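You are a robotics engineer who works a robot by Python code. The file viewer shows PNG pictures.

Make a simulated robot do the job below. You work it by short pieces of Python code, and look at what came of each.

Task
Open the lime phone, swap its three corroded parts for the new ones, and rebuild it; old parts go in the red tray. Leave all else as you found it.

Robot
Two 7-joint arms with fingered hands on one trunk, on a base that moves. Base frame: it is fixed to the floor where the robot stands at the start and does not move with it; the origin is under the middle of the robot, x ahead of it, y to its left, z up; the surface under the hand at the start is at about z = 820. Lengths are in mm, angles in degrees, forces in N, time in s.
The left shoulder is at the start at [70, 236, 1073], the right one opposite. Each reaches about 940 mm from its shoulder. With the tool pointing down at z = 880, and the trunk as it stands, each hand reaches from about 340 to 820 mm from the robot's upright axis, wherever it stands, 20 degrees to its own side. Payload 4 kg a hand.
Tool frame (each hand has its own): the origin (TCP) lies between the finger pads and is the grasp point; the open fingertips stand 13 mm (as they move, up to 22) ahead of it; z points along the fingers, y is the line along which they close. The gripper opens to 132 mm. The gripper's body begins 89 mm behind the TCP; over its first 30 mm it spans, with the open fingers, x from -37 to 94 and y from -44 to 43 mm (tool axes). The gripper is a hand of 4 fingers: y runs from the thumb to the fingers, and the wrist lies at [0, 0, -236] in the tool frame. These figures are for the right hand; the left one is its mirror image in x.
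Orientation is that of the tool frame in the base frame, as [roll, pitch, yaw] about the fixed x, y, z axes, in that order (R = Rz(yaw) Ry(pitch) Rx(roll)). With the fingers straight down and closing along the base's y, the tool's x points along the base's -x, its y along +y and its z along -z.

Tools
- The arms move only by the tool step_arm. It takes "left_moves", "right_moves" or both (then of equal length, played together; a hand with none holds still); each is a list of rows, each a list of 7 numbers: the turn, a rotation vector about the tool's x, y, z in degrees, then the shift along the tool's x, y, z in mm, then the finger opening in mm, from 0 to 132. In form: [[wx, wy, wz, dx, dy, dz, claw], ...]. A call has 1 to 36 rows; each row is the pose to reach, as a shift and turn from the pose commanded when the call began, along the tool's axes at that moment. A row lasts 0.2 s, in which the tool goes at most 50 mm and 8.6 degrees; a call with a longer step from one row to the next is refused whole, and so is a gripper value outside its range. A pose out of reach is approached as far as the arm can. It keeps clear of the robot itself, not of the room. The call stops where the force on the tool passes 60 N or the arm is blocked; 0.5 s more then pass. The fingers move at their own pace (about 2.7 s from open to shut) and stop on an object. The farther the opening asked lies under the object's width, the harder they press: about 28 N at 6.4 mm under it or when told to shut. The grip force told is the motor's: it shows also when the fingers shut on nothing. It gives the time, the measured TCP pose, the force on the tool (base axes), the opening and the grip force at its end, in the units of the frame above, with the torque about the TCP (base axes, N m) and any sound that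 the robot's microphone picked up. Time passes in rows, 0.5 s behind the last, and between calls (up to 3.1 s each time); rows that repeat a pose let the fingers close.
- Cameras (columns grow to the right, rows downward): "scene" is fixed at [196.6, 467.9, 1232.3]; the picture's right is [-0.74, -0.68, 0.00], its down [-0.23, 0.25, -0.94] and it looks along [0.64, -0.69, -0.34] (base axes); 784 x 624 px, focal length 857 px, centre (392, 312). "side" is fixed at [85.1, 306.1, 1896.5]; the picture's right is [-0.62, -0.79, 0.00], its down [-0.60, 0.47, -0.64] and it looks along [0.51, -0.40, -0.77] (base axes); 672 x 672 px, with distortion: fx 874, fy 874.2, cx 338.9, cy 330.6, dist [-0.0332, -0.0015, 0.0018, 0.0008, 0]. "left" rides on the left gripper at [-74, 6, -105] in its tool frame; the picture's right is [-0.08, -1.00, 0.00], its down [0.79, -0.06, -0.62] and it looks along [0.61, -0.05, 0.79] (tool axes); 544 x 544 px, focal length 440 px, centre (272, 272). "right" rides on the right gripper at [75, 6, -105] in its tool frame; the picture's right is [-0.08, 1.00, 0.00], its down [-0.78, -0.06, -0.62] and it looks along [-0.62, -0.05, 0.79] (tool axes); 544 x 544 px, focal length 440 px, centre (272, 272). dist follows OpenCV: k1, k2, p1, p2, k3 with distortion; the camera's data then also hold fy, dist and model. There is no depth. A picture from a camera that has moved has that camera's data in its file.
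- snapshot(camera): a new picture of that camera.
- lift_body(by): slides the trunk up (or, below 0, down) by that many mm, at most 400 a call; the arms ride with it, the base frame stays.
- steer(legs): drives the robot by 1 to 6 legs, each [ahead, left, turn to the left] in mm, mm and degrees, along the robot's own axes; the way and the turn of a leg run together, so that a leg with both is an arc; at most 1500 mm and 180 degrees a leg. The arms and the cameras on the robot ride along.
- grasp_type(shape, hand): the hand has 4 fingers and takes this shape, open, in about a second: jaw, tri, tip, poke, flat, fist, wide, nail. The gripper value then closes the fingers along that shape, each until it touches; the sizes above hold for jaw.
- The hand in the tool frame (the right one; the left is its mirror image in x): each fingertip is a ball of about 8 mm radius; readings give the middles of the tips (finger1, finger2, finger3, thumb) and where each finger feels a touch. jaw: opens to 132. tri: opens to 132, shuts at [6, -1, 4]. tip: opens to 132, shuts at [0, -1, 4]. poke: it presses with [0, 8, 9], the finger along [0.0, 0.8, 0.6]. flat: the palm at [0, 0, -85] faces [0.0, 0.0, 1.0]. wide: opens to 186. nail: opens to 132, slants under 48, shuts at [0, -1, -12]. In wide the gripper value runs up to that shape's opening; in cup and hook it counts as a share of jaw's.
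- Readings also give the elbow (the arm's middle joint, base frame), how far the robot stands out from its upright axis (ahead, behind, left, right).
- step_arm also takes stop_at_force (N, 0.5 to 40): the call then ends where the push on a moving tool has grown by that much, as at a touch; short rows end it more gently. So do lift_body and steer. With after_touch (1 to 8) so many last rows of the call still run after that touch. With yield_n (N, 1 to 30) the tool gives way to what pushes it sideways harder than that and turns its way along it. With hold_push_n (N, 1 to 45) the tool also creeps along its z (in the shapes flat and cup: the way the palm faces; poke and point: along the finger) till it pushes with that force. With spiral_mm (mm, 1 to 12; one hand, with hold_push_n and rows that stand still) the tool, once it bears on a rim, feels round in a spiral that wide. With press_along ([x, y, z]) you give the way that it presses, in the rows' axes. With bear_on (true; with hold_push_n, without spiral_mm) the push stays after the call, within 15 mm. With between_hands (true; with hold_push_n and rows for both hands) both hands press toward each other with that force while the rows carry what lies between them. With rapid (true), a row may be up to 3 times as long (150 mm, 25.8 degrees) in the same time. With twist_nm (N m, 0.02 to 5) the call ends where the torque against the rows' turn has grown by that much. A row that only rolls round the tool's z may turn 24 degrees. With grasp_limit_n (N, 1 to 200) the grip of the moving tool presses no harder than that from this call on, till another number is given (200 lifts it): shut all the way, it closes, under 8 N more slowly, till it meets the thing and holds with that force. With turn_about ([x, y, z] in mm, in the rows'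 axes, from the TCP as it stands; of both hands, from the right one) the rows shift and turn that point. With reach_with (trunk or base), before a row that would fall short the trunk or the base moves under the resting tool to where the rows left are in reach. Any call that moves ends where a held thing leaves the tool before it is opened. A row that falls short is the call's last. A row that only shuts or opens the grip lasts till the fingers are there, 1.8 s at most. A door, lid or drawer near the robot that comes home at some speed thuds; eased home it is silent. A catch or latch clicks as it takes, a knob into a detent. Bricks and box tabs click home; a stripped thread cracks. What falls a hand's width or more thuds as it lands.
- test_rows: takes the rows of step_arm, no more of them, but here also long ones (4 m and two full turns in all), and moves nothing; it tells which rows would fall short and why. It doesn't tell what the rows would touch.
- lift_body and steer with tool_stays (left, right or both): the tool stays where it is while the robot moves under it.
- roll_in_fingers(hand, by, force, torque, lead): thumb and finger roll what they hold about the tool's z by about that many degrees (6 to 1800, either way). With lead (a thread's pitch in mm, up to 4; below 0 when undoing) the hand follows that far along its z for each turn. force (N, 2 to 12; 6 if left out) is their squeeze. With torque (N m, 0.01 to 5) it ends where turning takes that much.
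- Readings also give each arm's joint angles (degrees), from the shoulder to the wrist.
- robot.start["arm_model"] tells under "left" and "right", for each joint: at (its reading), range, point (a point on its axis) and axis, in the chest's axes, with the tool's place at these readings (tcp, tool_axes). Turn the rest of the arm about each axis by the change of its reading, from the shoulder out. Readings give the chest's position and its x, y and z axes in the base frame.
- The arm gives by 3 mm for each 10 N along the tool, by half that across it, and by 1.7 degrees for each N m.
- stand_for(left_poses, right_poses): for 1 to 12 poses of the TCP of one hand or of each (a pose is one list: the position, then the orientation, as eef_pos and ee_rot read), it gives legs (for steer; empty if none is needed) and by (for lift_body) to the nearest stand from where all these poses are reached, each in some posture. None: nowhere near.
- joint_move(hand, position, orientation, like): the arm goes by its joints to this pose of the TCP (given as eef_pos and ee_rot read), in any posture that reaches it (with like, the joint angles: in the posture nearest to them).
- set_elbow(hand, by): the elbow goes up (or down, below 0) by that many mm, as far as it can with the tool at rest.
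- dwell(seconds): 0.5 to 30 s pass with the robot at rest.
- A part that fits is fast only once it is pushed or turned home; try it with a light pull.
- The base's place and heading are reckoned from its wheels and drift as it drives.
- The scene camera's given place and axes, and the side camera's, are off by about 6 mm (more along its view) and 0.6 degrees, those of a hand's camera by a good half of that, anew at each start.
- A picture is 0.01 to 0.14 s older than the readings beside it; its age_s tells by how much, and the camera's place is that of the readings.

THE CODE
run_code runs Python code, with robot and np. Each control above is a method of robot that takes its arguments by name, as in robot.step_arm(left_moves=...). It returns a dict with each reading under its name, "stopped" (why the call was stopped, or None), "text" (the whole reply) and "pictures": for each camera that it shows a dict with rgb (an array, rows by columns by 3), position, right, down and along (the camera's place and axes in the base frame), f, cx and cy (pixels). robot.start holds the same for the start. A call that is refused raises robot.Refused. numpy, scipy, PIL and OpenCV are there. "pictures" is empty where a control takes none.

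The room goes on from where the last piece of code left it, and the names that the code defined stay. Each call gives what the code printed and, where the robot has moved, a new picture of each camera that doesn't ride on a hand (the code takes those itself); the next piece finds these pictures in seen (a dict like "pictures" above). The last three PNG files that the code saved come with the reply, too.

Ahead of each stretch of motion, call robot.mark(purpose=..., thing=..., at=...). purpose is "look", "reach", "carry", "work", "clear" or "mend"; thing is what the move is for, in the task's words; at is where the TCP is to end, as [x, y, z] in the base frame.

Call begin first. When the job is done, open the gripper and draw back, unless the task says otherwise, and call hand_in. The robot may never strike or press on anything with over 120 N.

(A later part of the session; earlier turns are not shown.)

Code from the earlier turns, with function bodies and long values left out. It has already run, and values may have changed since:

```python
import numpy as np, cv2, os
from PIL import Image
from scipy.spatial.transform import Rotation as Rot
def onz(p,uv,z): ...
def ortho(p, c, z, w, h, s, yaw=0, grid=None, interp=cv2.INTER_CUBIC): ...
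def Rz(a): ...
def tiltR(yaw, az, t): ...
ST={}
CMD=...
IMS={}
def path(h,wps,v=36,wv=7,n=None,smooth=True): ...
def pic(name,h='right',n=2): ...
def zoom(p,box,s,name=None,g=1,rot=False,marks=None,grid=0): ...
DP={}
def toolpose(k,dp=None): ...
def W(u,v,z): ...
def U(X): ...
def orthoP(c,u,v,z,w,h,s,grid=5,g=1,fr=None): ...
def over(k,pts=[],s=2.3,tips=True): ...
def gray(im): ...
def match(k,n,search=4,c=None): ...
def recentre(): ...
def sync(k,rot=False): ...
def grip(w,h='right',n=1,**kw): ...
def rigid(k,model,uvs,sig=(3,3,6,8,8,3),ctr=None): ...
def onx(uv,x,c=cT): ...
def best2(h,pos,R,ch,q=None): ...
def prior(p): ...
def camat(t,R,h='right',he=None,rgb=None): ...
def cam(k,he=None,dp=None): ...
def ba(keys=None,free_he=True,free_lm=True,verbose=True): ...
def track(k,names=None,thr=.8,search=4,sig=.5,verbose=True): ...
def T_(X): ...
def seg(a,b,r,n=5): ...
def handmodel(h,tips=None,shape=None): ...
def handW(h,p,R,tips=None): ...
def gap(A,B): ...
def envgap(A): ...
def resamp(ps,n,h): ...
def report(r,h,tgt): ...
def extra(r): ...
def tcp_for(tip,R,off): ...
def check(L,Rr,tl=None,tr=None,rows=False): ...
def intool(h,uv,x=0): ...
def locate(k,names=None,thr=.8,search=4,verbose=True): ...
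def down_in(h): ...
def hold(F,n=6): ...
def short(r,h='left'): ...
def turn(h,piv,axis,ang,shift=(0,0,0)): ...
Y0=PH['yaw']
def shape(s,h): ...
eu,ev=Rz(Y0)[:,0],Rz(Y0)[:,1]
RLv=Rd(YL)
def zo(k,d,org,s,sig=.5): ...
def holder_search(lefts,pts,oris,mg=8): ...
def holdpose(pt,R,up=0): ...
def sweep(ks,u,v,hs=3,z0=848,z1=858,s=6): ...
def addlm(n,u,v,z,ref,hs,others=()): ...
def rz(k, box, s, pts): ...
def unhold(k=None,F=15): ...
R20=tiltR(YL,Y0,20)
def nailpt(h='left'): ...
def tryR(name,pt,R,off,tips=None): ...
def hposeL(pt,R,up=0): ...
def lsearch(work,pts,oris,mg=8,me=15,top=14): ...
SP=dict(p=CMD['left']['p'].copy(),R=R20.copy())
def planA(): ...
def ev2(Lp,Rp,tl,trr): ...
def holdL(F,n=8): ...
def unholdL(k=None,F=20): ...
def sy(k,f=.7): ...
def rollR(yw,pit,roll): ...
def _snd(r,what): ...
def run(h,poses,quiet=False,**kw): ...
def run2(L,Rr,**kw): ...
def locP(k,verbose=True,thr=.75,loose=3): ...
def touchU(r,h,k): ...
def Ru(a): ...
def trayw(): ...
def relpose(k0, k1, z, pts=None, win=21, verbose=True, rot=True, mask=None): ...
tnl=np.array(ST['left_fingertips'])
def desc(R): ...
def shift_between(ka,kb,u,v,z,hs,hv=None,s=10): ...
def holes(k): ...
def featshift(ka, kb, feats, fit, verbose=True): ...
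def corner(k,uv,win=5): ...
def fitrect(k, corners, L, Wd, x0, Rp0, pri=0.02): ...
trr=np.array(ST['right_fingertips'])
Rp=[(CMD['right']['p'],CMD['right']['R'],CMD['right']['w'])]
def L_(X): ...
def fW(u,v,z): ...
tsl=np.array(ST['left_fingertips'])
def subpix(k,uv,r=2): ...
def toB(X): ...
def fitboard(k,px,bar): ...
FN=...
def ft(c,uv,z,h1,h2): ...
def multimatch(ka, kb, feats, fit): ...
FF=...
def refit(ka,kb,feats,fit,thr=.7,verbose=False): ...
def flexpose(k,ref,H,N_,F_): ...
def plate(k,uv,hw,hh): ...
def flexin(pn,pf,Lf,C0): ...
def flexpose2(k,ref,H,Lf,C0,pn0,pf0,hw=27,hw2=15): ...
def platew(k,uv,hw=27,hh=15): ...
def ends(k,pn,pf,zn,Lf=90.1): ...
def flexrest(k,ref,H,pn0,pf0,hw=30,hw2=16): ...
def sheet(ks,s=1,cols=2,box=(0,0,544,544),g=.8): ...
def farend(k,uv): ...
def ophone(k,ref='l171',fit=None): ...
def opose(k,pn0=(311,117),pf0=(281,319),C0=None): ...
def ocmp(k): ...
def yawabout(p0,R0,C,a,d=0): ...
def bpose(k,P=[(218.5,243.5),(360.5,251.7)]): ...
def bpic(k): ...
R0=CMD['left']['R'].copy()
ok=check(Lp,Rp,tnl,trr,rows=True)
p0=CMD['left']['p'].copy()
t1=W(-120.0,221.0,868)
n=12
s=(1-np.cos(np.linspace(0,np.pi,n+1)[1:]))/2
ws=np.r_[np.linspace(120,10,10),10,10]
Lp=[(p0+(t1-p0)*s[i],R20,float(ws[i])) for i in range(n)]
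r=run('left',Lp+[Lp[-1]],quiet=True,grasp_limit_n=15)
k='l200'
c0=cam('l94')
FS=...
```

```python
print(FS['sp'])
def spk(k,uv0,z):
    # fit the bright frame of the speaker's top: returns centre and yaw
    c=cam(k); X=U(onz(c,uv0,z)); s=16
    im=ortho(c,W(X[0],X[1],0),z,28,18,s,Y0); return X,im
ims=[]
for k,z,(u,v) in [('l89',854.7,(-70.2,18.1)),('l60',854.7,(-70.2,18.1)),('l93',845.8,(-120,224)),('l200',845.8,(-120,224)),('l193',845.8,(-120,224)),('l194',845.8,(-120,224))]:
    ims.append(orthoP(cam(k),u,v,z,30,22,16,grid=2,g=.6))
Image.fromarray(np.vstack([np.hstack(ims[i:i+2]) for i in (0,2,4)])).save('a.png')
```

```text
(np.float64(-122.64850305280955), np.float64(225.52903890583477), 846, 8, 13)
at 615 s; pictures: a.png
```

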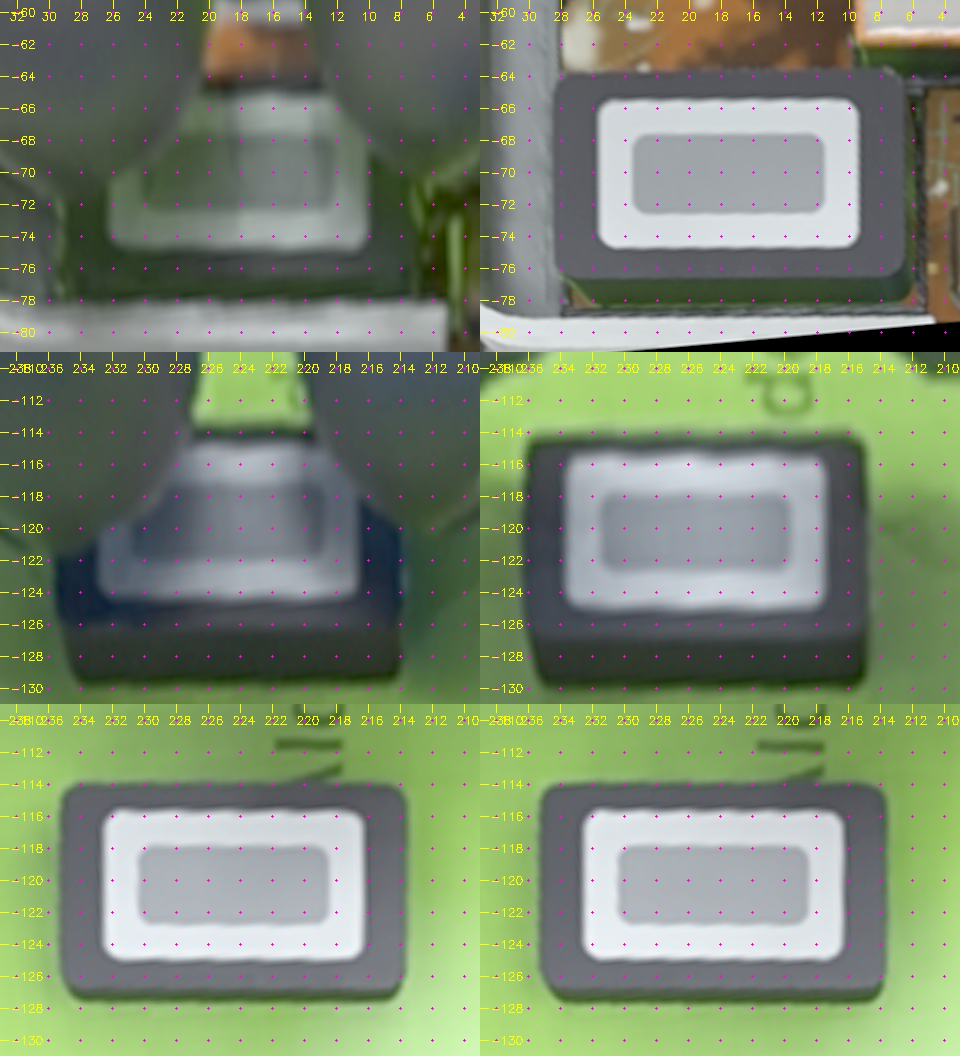

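```python
tgt=W(-119.1,221.6,858.3)
r=run('left',[(W(-119.1,221.6,864),R20,10.),(W(-119.1,221.6,860.5),R20,10.),(tgt,R20,10.),(tgt,R20,10.)],quiet=True,stop_at_force=3); short(r)
k='l201'; pic(k,'left',4); FS['sp']=(-122,225.5,845.8,5,12); multimatch('l200',k,FS,list(FS))
Image.fromarray(sheet(['l93',k],s=3,box=(150,130,450,290),cols=1)).save('a.png')
```

```text
U [-118.8  221.2  858.3] F [-1.0, 0.3, -0.6] w 9.1 g 0.1 oF 0.0 []
  sp * [-0.01  0.09  0.89]
  cc * [-0.06 -0.    0.8 ]
  bar * [ 0.03 -0.03  0.89]
  tx * [0.07 0.25 0.39]
  bar2 * [ 0.04 -0.03  0.75]
l201 tool [-120.2   222.17  859.27] ref [-121.57  221.97  868.14] rot [-0.04 -0.02  0.18]
at 616 s; pictures: scene, side, a.png
```

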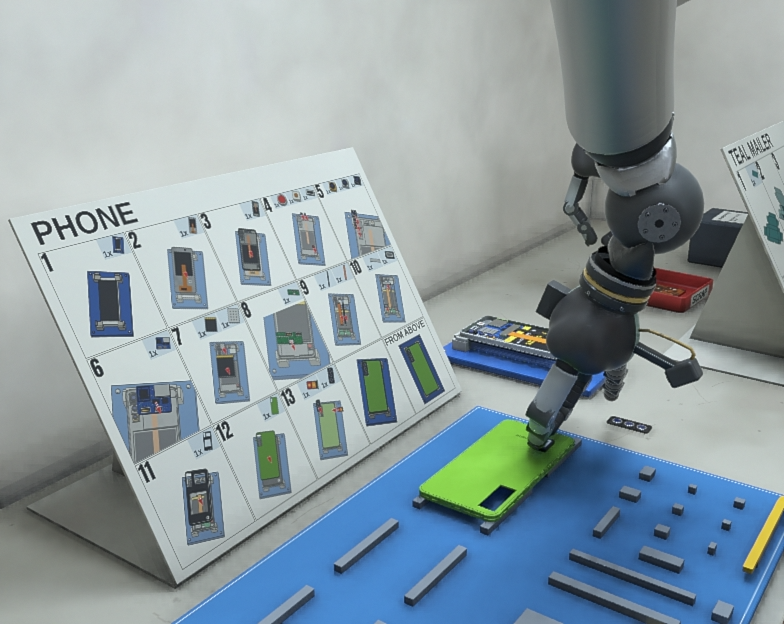

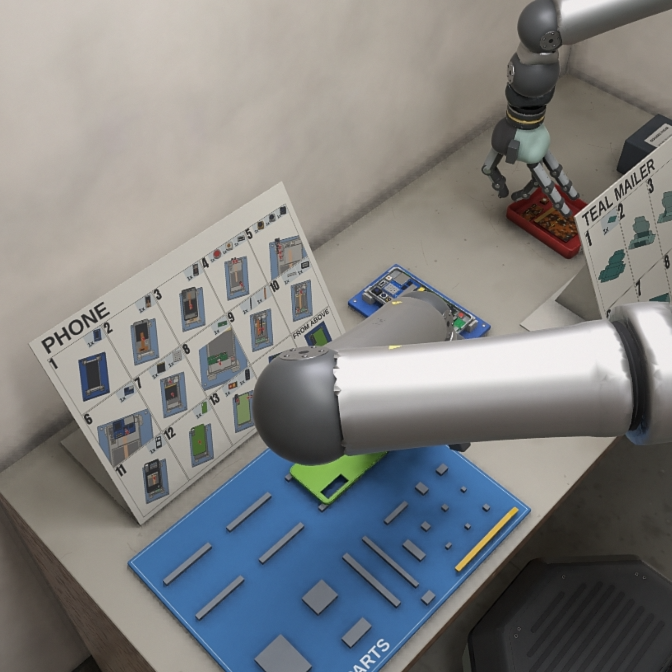

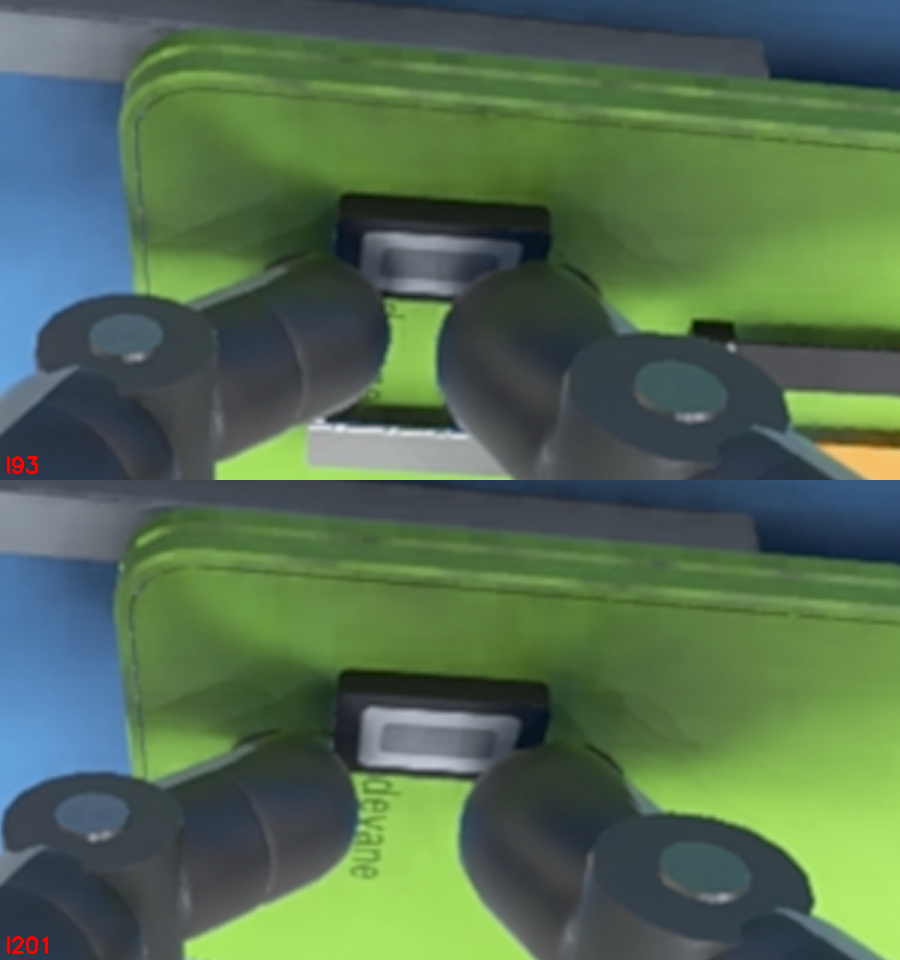

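```python
tgt=W(-119.1,221.8,857.8)
r=run('left',[(tgt,R20,0.)]*4,quiet=True,grasp_limit_n=3); short(r)
k='l202'; pic(k,'left',4); multimatch('l200',k,FS,['cc','bar','bar2'])
Image.fromarray(sheet(['l93',k],s=3,box=(150,130,450,290),cols=1)).save('a.png')
print(shift_between('l200',k,-122.5,225.5,845.8,4,8,s=12))
```

```text
U [-118.7  220.9  857.9] F [-1.0, -0.1, 0.7] w 1.6 g 3.0 oF 0.0 ['left_mean force: [-0.04, 0.14, 0.11]', 'left_touch: [-, [-2.0, 8.5, 14.1], -, [-3.1, -13.8, 14.6]]']
  sp  [-0.03 -0.22  0.82]
  cc * [-0.08 -0.02  0.79]
  bar * [0.03 0.08 0.9 ]
  tx  [-0.04  0.09  0.26]
  bar2 * [0.02 0.03 0.77]
l202 tool [-119.96  221.82  858.84] ref [-121.57  221.97  868.14] rot [-0.04 -0.06  0.2 ]
[-0.02 -0.33  0.84]
at 618 s; pictures: scene, side, a.png
```

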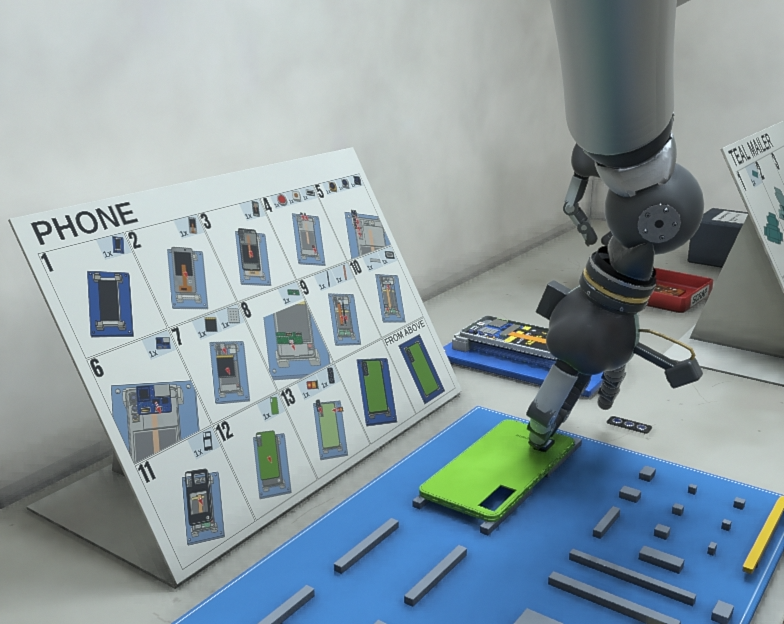

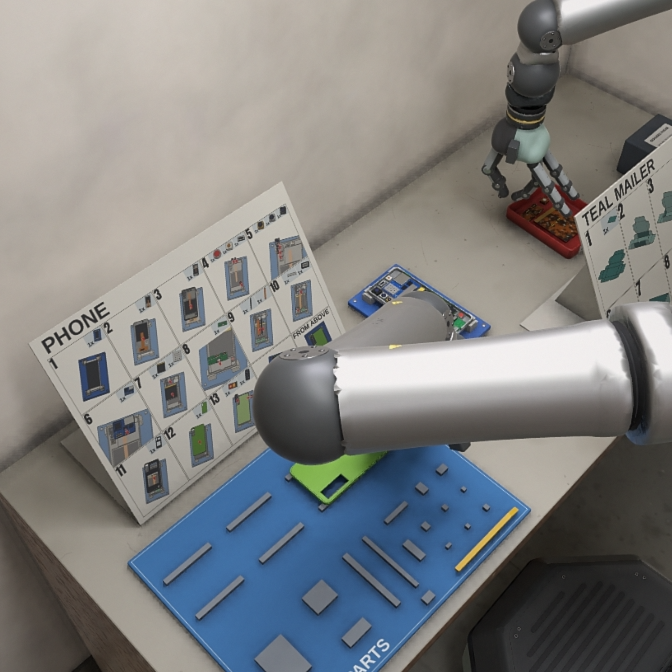

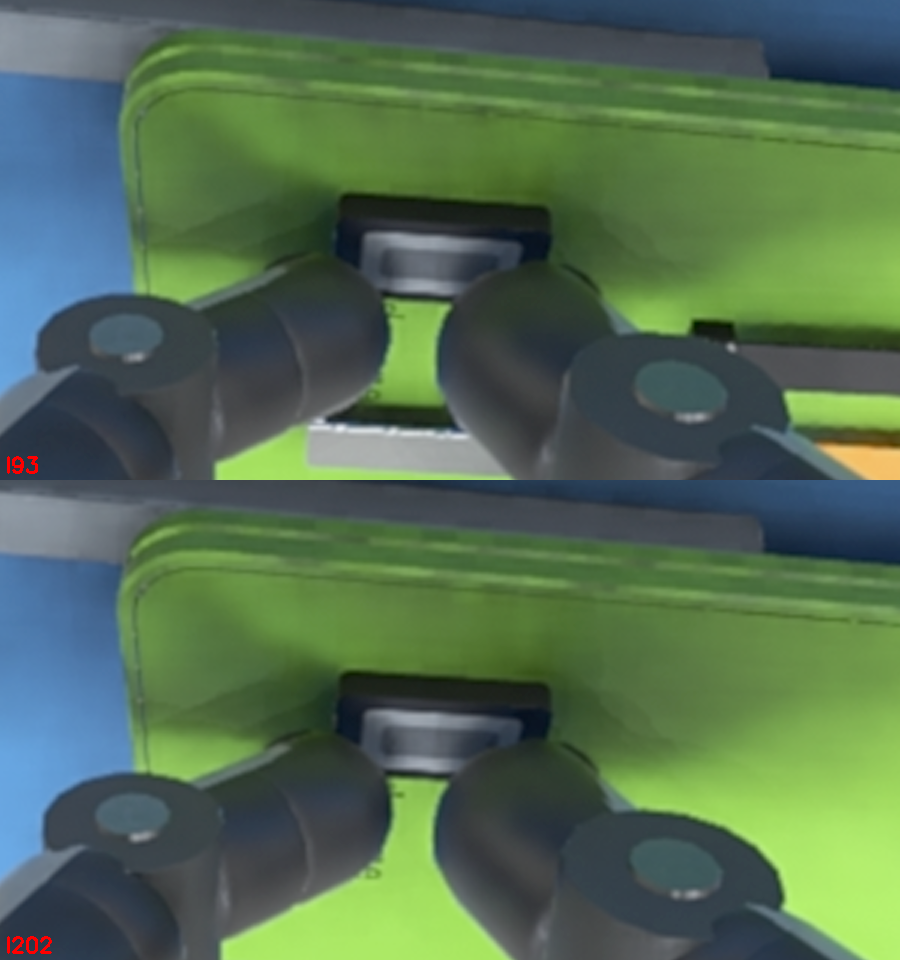

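```python
tp=W(-69.65,14.85,867.75); tgt=tp+[0,0,6.5]
p0=np.array(ST['left_eef_pos'])
Lp=path('left',[(p0+[0,0,9],R20,0)],n=2)
CM=dict(CMD['left']); CMD['left'].update(p=Lp[-1][0])
Lp+=path('left',[(W(-117,212,886),R20,0),(W(-78,45,894),R20,0),(tgt+[0,0,12],R20,0),(tgt+[0,0,4],R20,0),(tgt,R20,0)],v=26,wv=6)
CMD['left'].update(CM)
tip_l=np.array(ST['left_fingertips'])
print(len(Lp)); ok=check(Lp,Rp,tip_l,trr,rows=True)
if ok:
    robot.mark(purpose='carry',thing='speaker',at=tp.round(1).tolist())
    r=run('left',Lp+[Lp[-1]],quiet=True); short(r)
    p=pic('l203','left',4); Image.fromarray(sheet(['l89','l203'],s=3,box=(130,140,450,300),cols=1,g=.65)).save('a.png')
```

```text
14
rows 14 hand gap min 163 end 166 env L 73 R 140
['every row is in reach']
U [-71.8  15.2 873.8] F [0.3, 0.8, 0.9] w 1.6 g 3.4 oF 0.0 ['left_touch: [-, [-1.8, 7.8, 14.9], -, [-3.5, -13.4, 15.0]]']
at 622 s; pictures: scene, side, a.png
```

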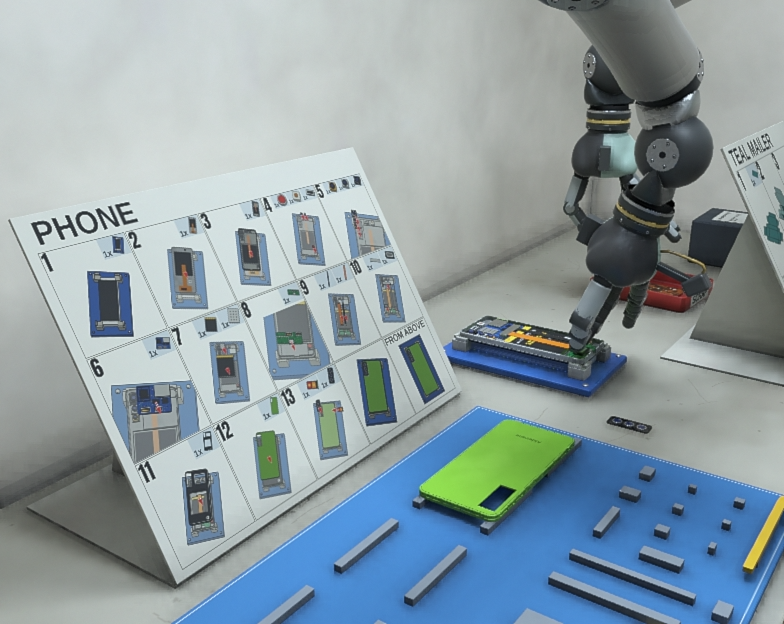

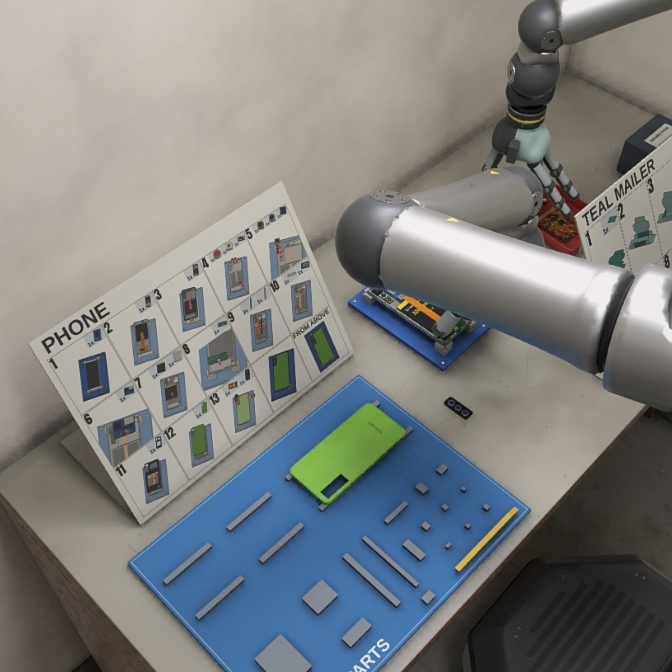

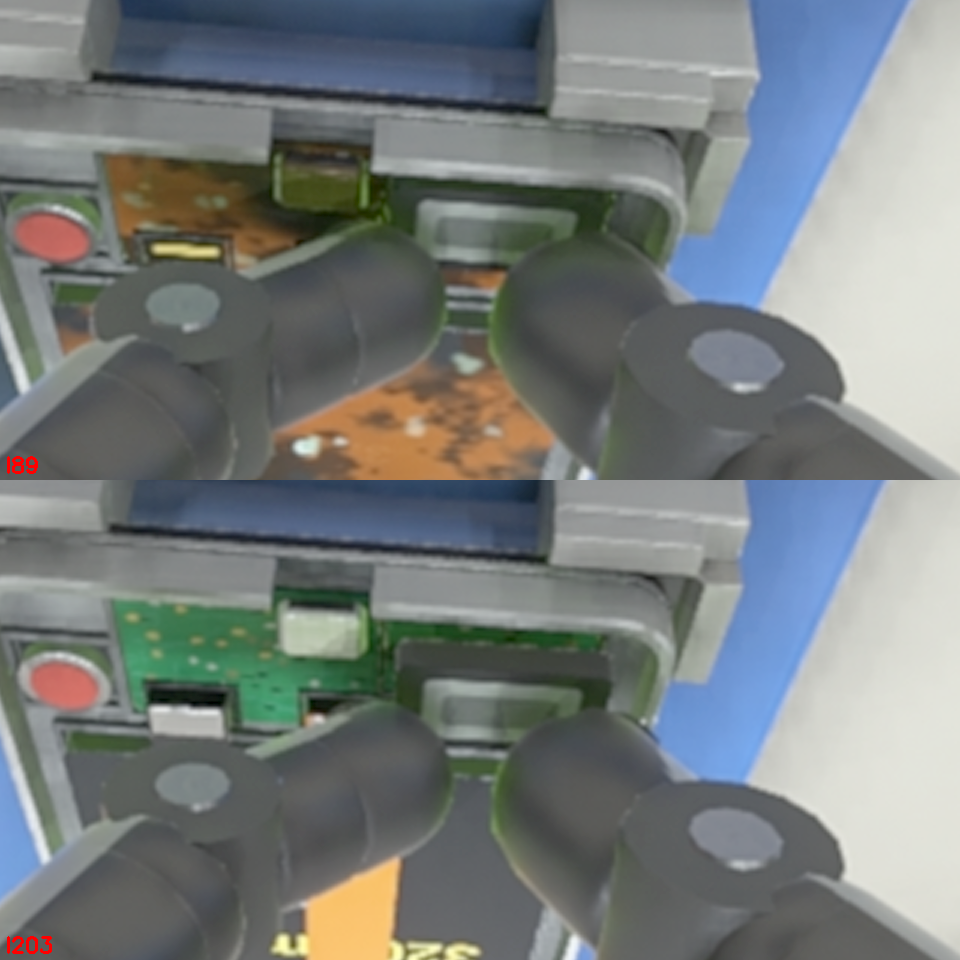

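```python
FP={'n1':FN['n1'],'n2':FN['n2'],'cL':(-78,32,855.4,4,5),'cR':FN['cR'],'vb':FF['vb'],'fc':(74.5,-9.5,853.5,8,7),'fL':(78,32,855.4,7,5),'fR':(78,-32,855.4,7,5)}
def inhand_px(ka,kb,box):
    x0,y0,x1,y1=box; s=6
    def pre(k,m): 
        g=cv2.cvtColor(IMS[k]['rgb'],cv2.COLOR_RGB2GRAY).astype(np.float32)[y0-m:y1+m,x0-m:x1+m]; g=cv2.resize(g,None,fx=s,fy=s,interpolation=cv2.INTER_CUBIC); return g-cv2.GaussianBlur(g,(0,0),18)
    _,mx,_,(x,y)=cv2.minMaxLoc(cv2.matchTemplate(pre(kb,6),pre(ka,0),cv2.TM_CCOEFF_NORMED)); return np.array([x/s-6,y/s-6]),mx
def spose(k):
    import io,contextlib
    with contextlib.redirect_stdout(io.StringIO()): locP(k,thr=.7,verbose=False); multimatch('l89',k,FP,list(FP))
    t,R=refit('l89',k,FP,list(FP),verbose=True); t0,R0=toolpose('l89')
    dl,ml=inhand_px('l89',k,(265,202,290,216)); dr,mr=inhand_px('l89',k,(300,204,326,216))
    print('tool',U(t).round(2),'d',(U(t)-U(t0)).round(2),'rot',Rot.from_matrix(Rz(-Y0)@R@R0.T@Rz(Y0)).as_rotvec(degrees=True).round(2),'px',dl,round(ml,2),dr,round(mr,2))
    z=t[2]-13.05
    Image.fromarray(np.hstack([orthoP(cam('l89'),-70.2,18.1,854.7,30,22,16,grid=2,g=.6),orthoP(cam(k),-70.2,18.1,z,30,22,16,grid=2,g=.6)])).save('a.png')
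spose('l203')
```

```text
[('n1', array([-0.19, -0.01,  0.73])), ('n2', array([-0.04,  0.02,  0.8 ])), ('cL', array([0.15, 0.02, 0.79])), ('cR', array([-0.  ,  0.02,  0.77])), ('vb', array([ 0.16, -0.06,  0.72])), ('fc', array([-0.12,  0.01,  0.95]))]
tool [-71.81  15.49 874.03] d [-1.9   0.22  6.36] rot [ 0.14  0.18 -0.45] px [ 2.  -0.5] 0.97 [ 1.67 -0.67] 0.95
at 622 s; pictures: a.png
```

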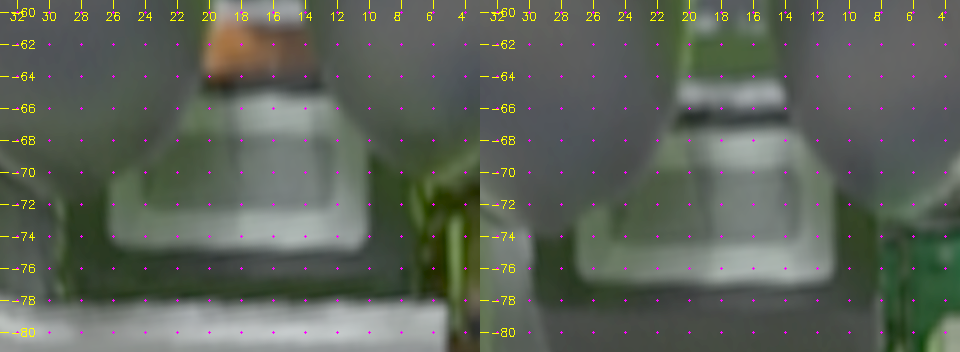

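```python
p0=CMD['left']['p'].copy(); R0=Rz(.3)@CMD['left']['R']
d=eu*2.1-ev*.8
r=run('left',[(p0+d*.8+[0,0,-1.5],R0,0.),(p0+d+[0,0,-3.8],R0,0.),(p0+d+[0,0,-3.8],R0,0.)],quiet=True); short(r)
pic('l204','left',5); spose('l204')
```

```text
U [-69.5  14.8 869.9] F [0.1, 0.2, 0.0] w 1.6 g 3.0 oF 0.5 ['left_touch: [-, [-3.2, 7.7, 15.1], -, [-3.4, -13.3, 15.5]]']
[('n1', array([-0.09, -0.07,  0.78])), ('n2', array([-0.11,  0.01,  0.8 ])), ('cL', array([0.08, 0.03, 0.88])), ('cR', array([0.11, 0.01, 0.88])), ('fc', array([-0.02, -0.02,  0.93]))]
tool [-69.46  14.82 870.31] d [ 0.45 -0.44  2.63] rot [-0.05  0.31  0.17] px [ 1.83 -0.67] 0.97 [ 1.5  -0.83] 0.98
at 622 s; pictures: scene, side, a.png
```

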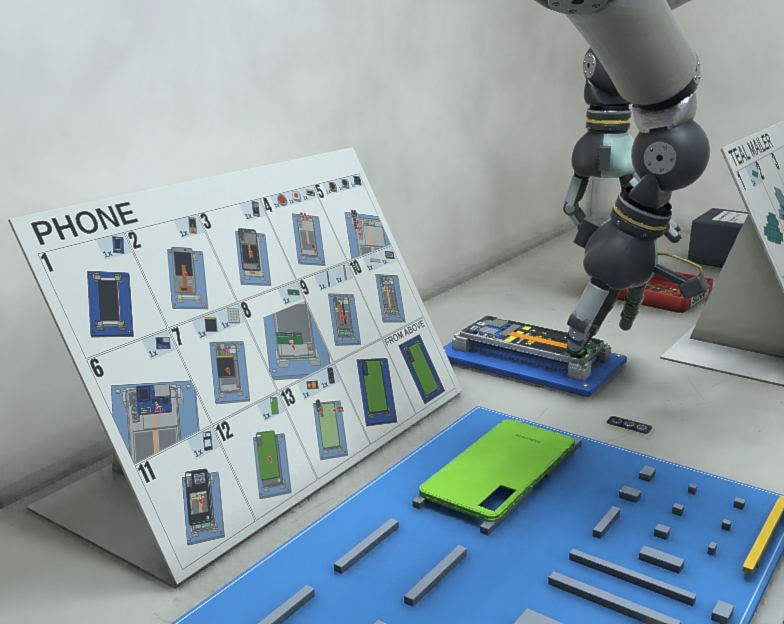

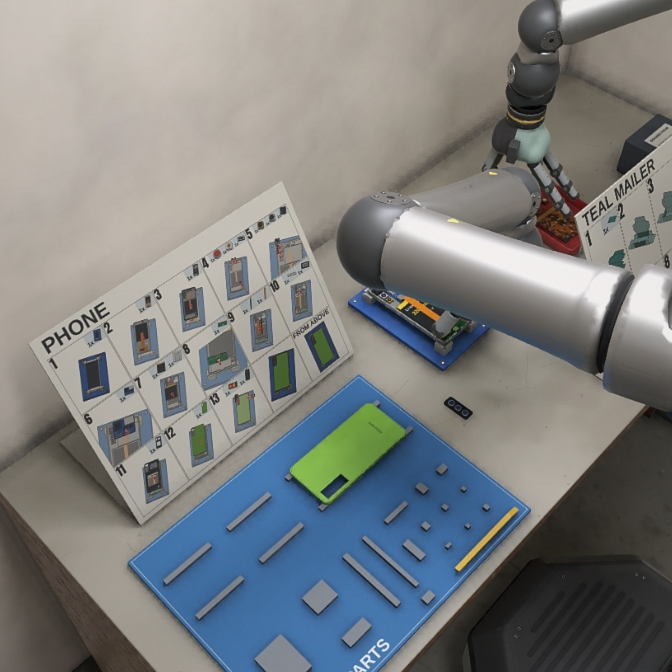

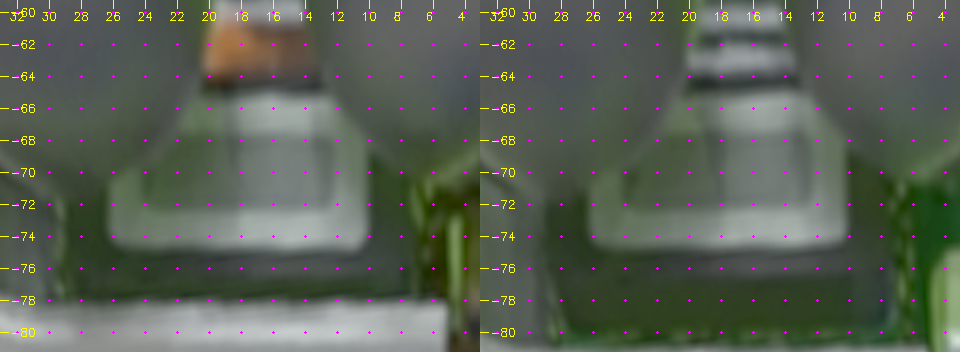

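```python
robot.mark(purpose='work',thing='speaker',at=W(-69.5,14.9,867.7).round(1).tolist())
p0=CMD['left']['p'].copy(); R0=CMD['left']['R'].copy()
r=run('left',[(p0,R0,0.)]*7,quiet=True,hold_push_n=2.5,press_along=down_in('left')); short(r)
pic('l205','left',5); spose('l205')
```

```text
!!!! heard: snap
U [-68.5  14.7 867.6] F [-1.9, -1.7, 2.7] w 2.2 g 2.8 oF 0.0 ['left_mean force: [-1.11, -0.59, 1.42]', 'left_touch: [-, [-1.4, 7.5, 13.8], -, [-3.1, -13.3, 15.0]]', 'heard: snap']
[('n2', array([-0.12, -0.01,  0.79])), ('cL', array([0.08, 0.01, 0.91])), ('cR', array([ 0.05, -0.03,  0.88])), ('fc', array([0.  , 0.01, 0.96]))]
tool [-70.06  14.6  868.07] d [-0.15 -0.67  0.39] rot [-0.07  0.37  0.24] px [ 2.   -0.17] 0.98 [ 1.83 -0.33] 0.88
at 624 s; pictures: scene, side, a.png
```

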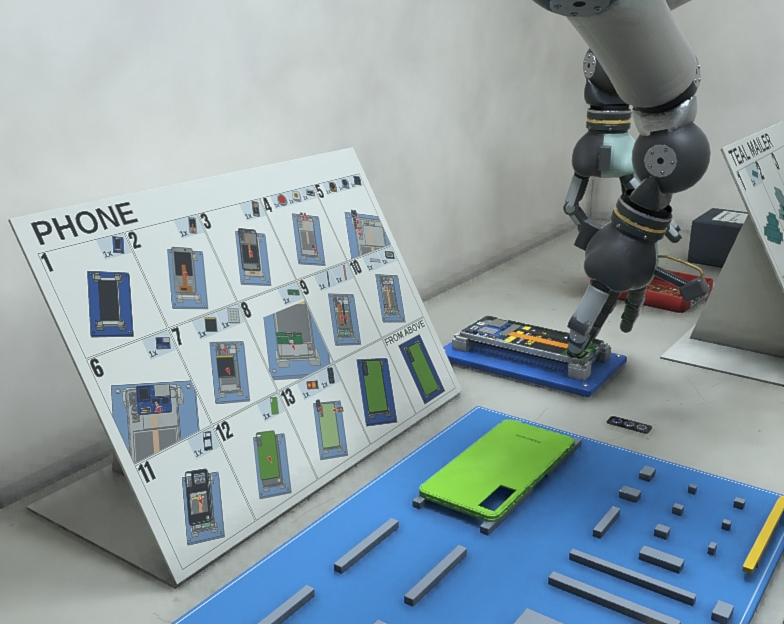

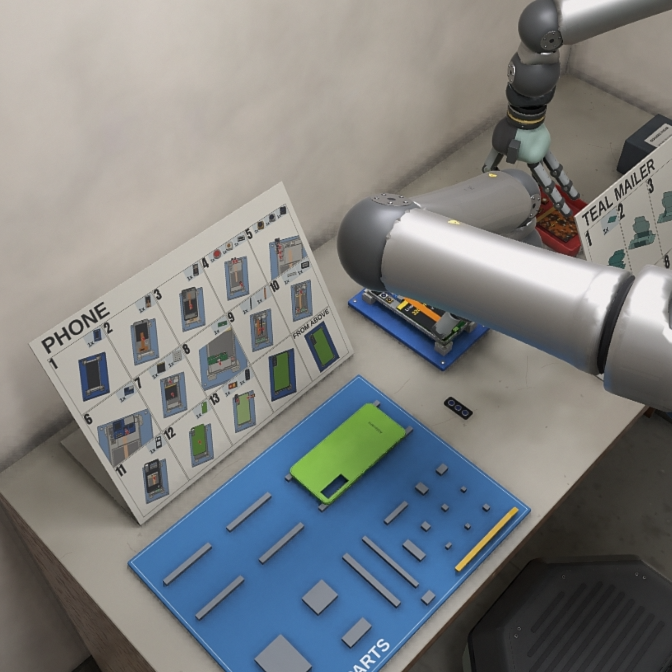

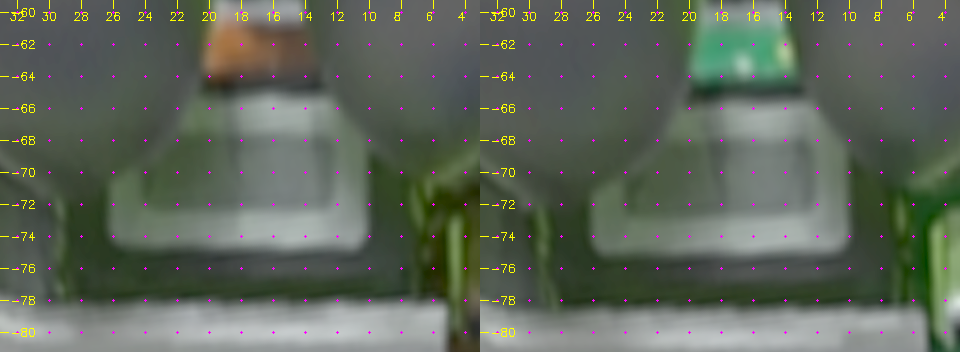

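```python
p0=CMD['left']['p'].copy()-eu*.5; R0=CMD['left']['R'].copy()
robot.mark(purpose='work',thing='speaker',at=(p0+[0,0,2]).round(1).tolist())
r=run('left',[(p0+[0,0,1.2],R0,0.),(p0+[0,0,2.2],R0,0.),(p0+[0,0,2.2],R0,0.),(p0+[0,0,2.2],R0,0.)],quiet=True); short(r)
pic('l206','left',5); spose('l206')
print('jig',inhand_px('l205','l206',(315,160,385,185)),'wall',inhand_px('l205','l206',(215,172,260,196)))
```

```text
U [-70.3  15.  868.6] F [-2.0, -1.1, -0.5] w 2.2 g 2.9 oF 0.2 ['left_mean force: [-1.74, -0.56, -0.91]', 'left_touch: [-, [-2.3, 7.5, 14.1], -, [-3.5, -14.4, 15.1]]']
[('n2', array([-0.06,  0.01,  0.8 ])), ('cL', array([0.06, 0.  , 0.88])), ('cR', array([ 0.01, -0.01,  0.77])), ('fc', array([-0.  ,  0.02,  0.95]))]
tool [-70.4   14.63 868.36] d [-0.49 -0.64  0.69] rot [-0.08 -0.22  0.34] px [ 2.17 -0.17] 0.97 [ 1.83 -0.5 ] 0.87
jig (array([-1.17, -4.  ]), 0.729560136795044) wall (array([0.17, 0.  ]), 0.9026411771774292)
at 625 s; pictures: scene, side, a.png
```

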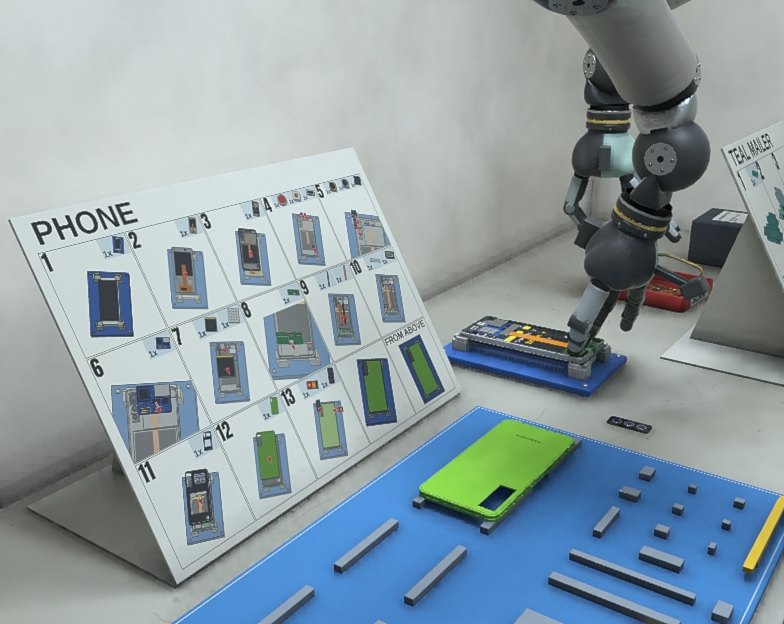

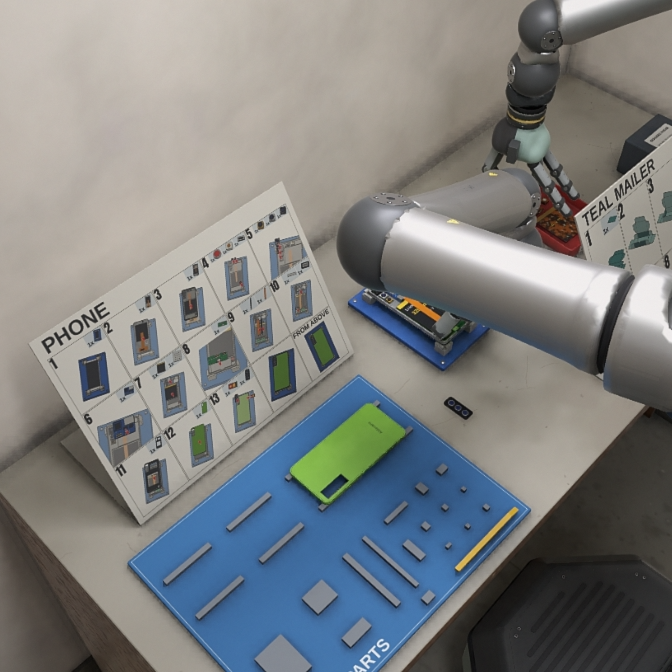

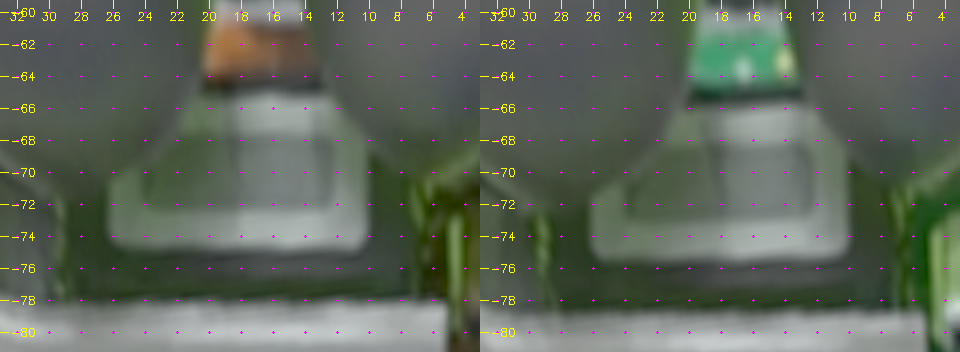

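```python
p0=CMD['left']['p'].copy()-eu*.6; R0=CMD['left']['R'].copy()
robot.mark(purpose='clear',thing='speaker',at=(p0+[0,0,22]).round(1).tolist())
r=run('left',[(p0+[0,0,-2.0],R0,0.),(p0+[0,0,-2.0],R0,0.),(p0+[0,0,-2.0],R0,5.5),(p0+[0,0,0],R0,5.5),(p0+[0,0,5],R0,5.5),(p0+[0,0,13],R0,9),(p0+[0,0,22],R0,20)],quiet=True); short(r)
p=pic('l207','left',5); Image.fromarray(zoom(p,(100,60,460,400),3,g=.7)).save('a.png')
Image.fromarray(sheet(['l25','l26','l30','l31'])).save('b.png')
for k in ['l%d'%i for i in range(10,34)]:
    if k in IMS: print(k,U(toolpose(k)[0]).round(1),U(IMS[k]['meas'][0]).round(1),IMS[k]['tips'][[1,3]].round(1).tolist(),k in DP, Rot.from_matrix(Rz(-Y0)@toolpose(k)[1]).as_euler('xyz',degrees=True).round(1))
```

```text
U [-69.1  15.5 891.7] F [-0.2, 0.2, -0.4] w 19.6 g 0.0 oF 0.1 []
l10 [-152.9   96.6  885.5] [-152.3   96.3  885.3] [[0.6, 23.2, -11.0], [-0.3, -23.4, -13.2]] True [-180.    -0.1    0.2]
l11 [ -1.1   1.1 886.9] [  0.1   1.4 886.6] [[0.2, 52.8, 6.2], [-0.5, -56.0, 3.0]] True [180.  -32.8   0.1]
l12 [ -0.9   1.1 886.7] [  0.    1.3 886.6] [[0.2, 52.8, 6.2], [-0.5, -56.0, 3.0]] True [179.9 -32.8   0.1]
l13 [  1.4  -1.1 859.4] [  2.8  -0.5 860. ] [[0.1, 52.0, 6.3], [0.1, -54.6, 4.2]] True [179.9 -32.9   0. ]
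l14 [  1.8   1.4 859.4] [  2.3   1.6 858.3] [[0.8, 49.7, 5.9], [-0.3, -52.7, 3.0]] False [179.9 -32.8   0.1]
l15 [  0.9   0.6 859.9] [  1.5   1.6 859.3] [[0.8, 49.7, 5.9], [-0.3, -52.7, 3.0]] False [179.9 -32.9   0.2]
l16 [  1.1   0.2 859.9] [  1.7   1.  859.3] [[-0.1, 44.8, 4.4], [0.0, -45.7, 4.2]] False [179.9 -32.9   0.2]
l17 [  2.3   1.1 864.1] [  3.2   0.7 863.6] [[-0.1, 44.8, 4.4], [0.3, -45.0, 3.9]] False [-179.9  -32.9   -0.1]
l18 [  2.7   1.7 864.5] [  3.2   0.7 863.6] [[-0.1, 44.8, 4.4], [0.3, -45.0, 3.9]] True [-179.9  -32.9    0. ]
l19 [ 22.3   0.9 857.5] [ 23.3   0.5 856.7] [[-0.1, 54.1, 6.1], [0.1, -56.1, 3.6]] False [-179.9  -32.9   -0.1]
l20 [ 21.6  -0.8 857.4] [ 21.8  -0.6 857. ] [[0.1, 44.0, 4.7], [0.0, -46.1, 4.3]] False [-180.   -32.9   -0.1]
l21 [ 21.4   0.  862.1] [ 22.1  -0.2 861.8] [[0.1, 44.0, 4.7], [0.0, -46.1, 4.3]] False [-180.   -32.8   -0.1]
l22 [ 22.7   0.2 862.8] [ 22.9   0.9 862.3] [[0.1, 44.0, 4.7], [0.0, -46.1, 4.3]] False [-179.9  -32.8   -0.1]
l23 [ 23.1   0.8 868.3] [ 24.2   2.  867.6] [[0.5, 43.5, 5.4], [0.0, -46.1, 4.3]] False [-179.9  -34.7   -0.3]
l24 [ 22.1  -0.3 863.3] [ 22.9  -0.2 864.4] [[0.5, 43.5, 5.4], [0.0, -46.1, 4.3]] False [179.9 -33.2  -0.1]
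l25 [  0.3   1.1 863.9] [ -0.3   1.2 862.7] [[-0.9, 53.7, 4.9], [-0.1, -56.3, 4.0]] True [180.   0.  -0.]
l26 [ -0.4  -1.1 860.9] [ -1.   -0.5 859.9] [[0.1, 44.1, 5.5], [-0.2, -48.0, 4.5]] True [179.9  -0.   -0.1]
l27 [ -0.5  -0.5 861.2] [ -0.6  -0.3 860.4] [[0.1, 44.1, 5.5], [-0.2, -48.0, 4.5]] False [179.9  -0.   -0.1]
l28 [  0.4  -1.6 865.7] [  1.4  -1.4 864.4] [[0.1, 44.1, 5.5], [-0.2, -48.0, 4.5]] False [180.   0.  -0.]
l29 [ -0.1  -1.6 879.8] [  1.1   0.  879.1] [[0.1, 44.1, 5.5], [-0.2, -48.0, 4.5]] True [179.9   0.   -0.1]
l30 [-98.9 265.  863.5] [-98.  265.9 862.9] [[0.1, 44.1, 5.5], [-0.2, -48.0, 4.5]] False [180.   -0.   90.1]
l31 [-98.5 275.5 844.6] [-97.4 276.1 844.1] [[0.4, 42.3, 5.1], [-0.2, -48.0, 4.5]] False [-179.9   -0.    89. ]
l32 [-99.8 276.5 889.3] [-99.9 277.1 889.6] [[-0.5, 56.2, 5.0], [0.1, -57.3, 4.5]] False [-180.    0.   89.]
l33 [-15.9   2.1 904.7] [-15.1   2.4 904. ] [[0.2, 29.6, -11.0], [0.1, -32.4, -12.9]] True [180.    0.    0.2]
at 627 s; pictures: scene, side, a.png, b.png
```

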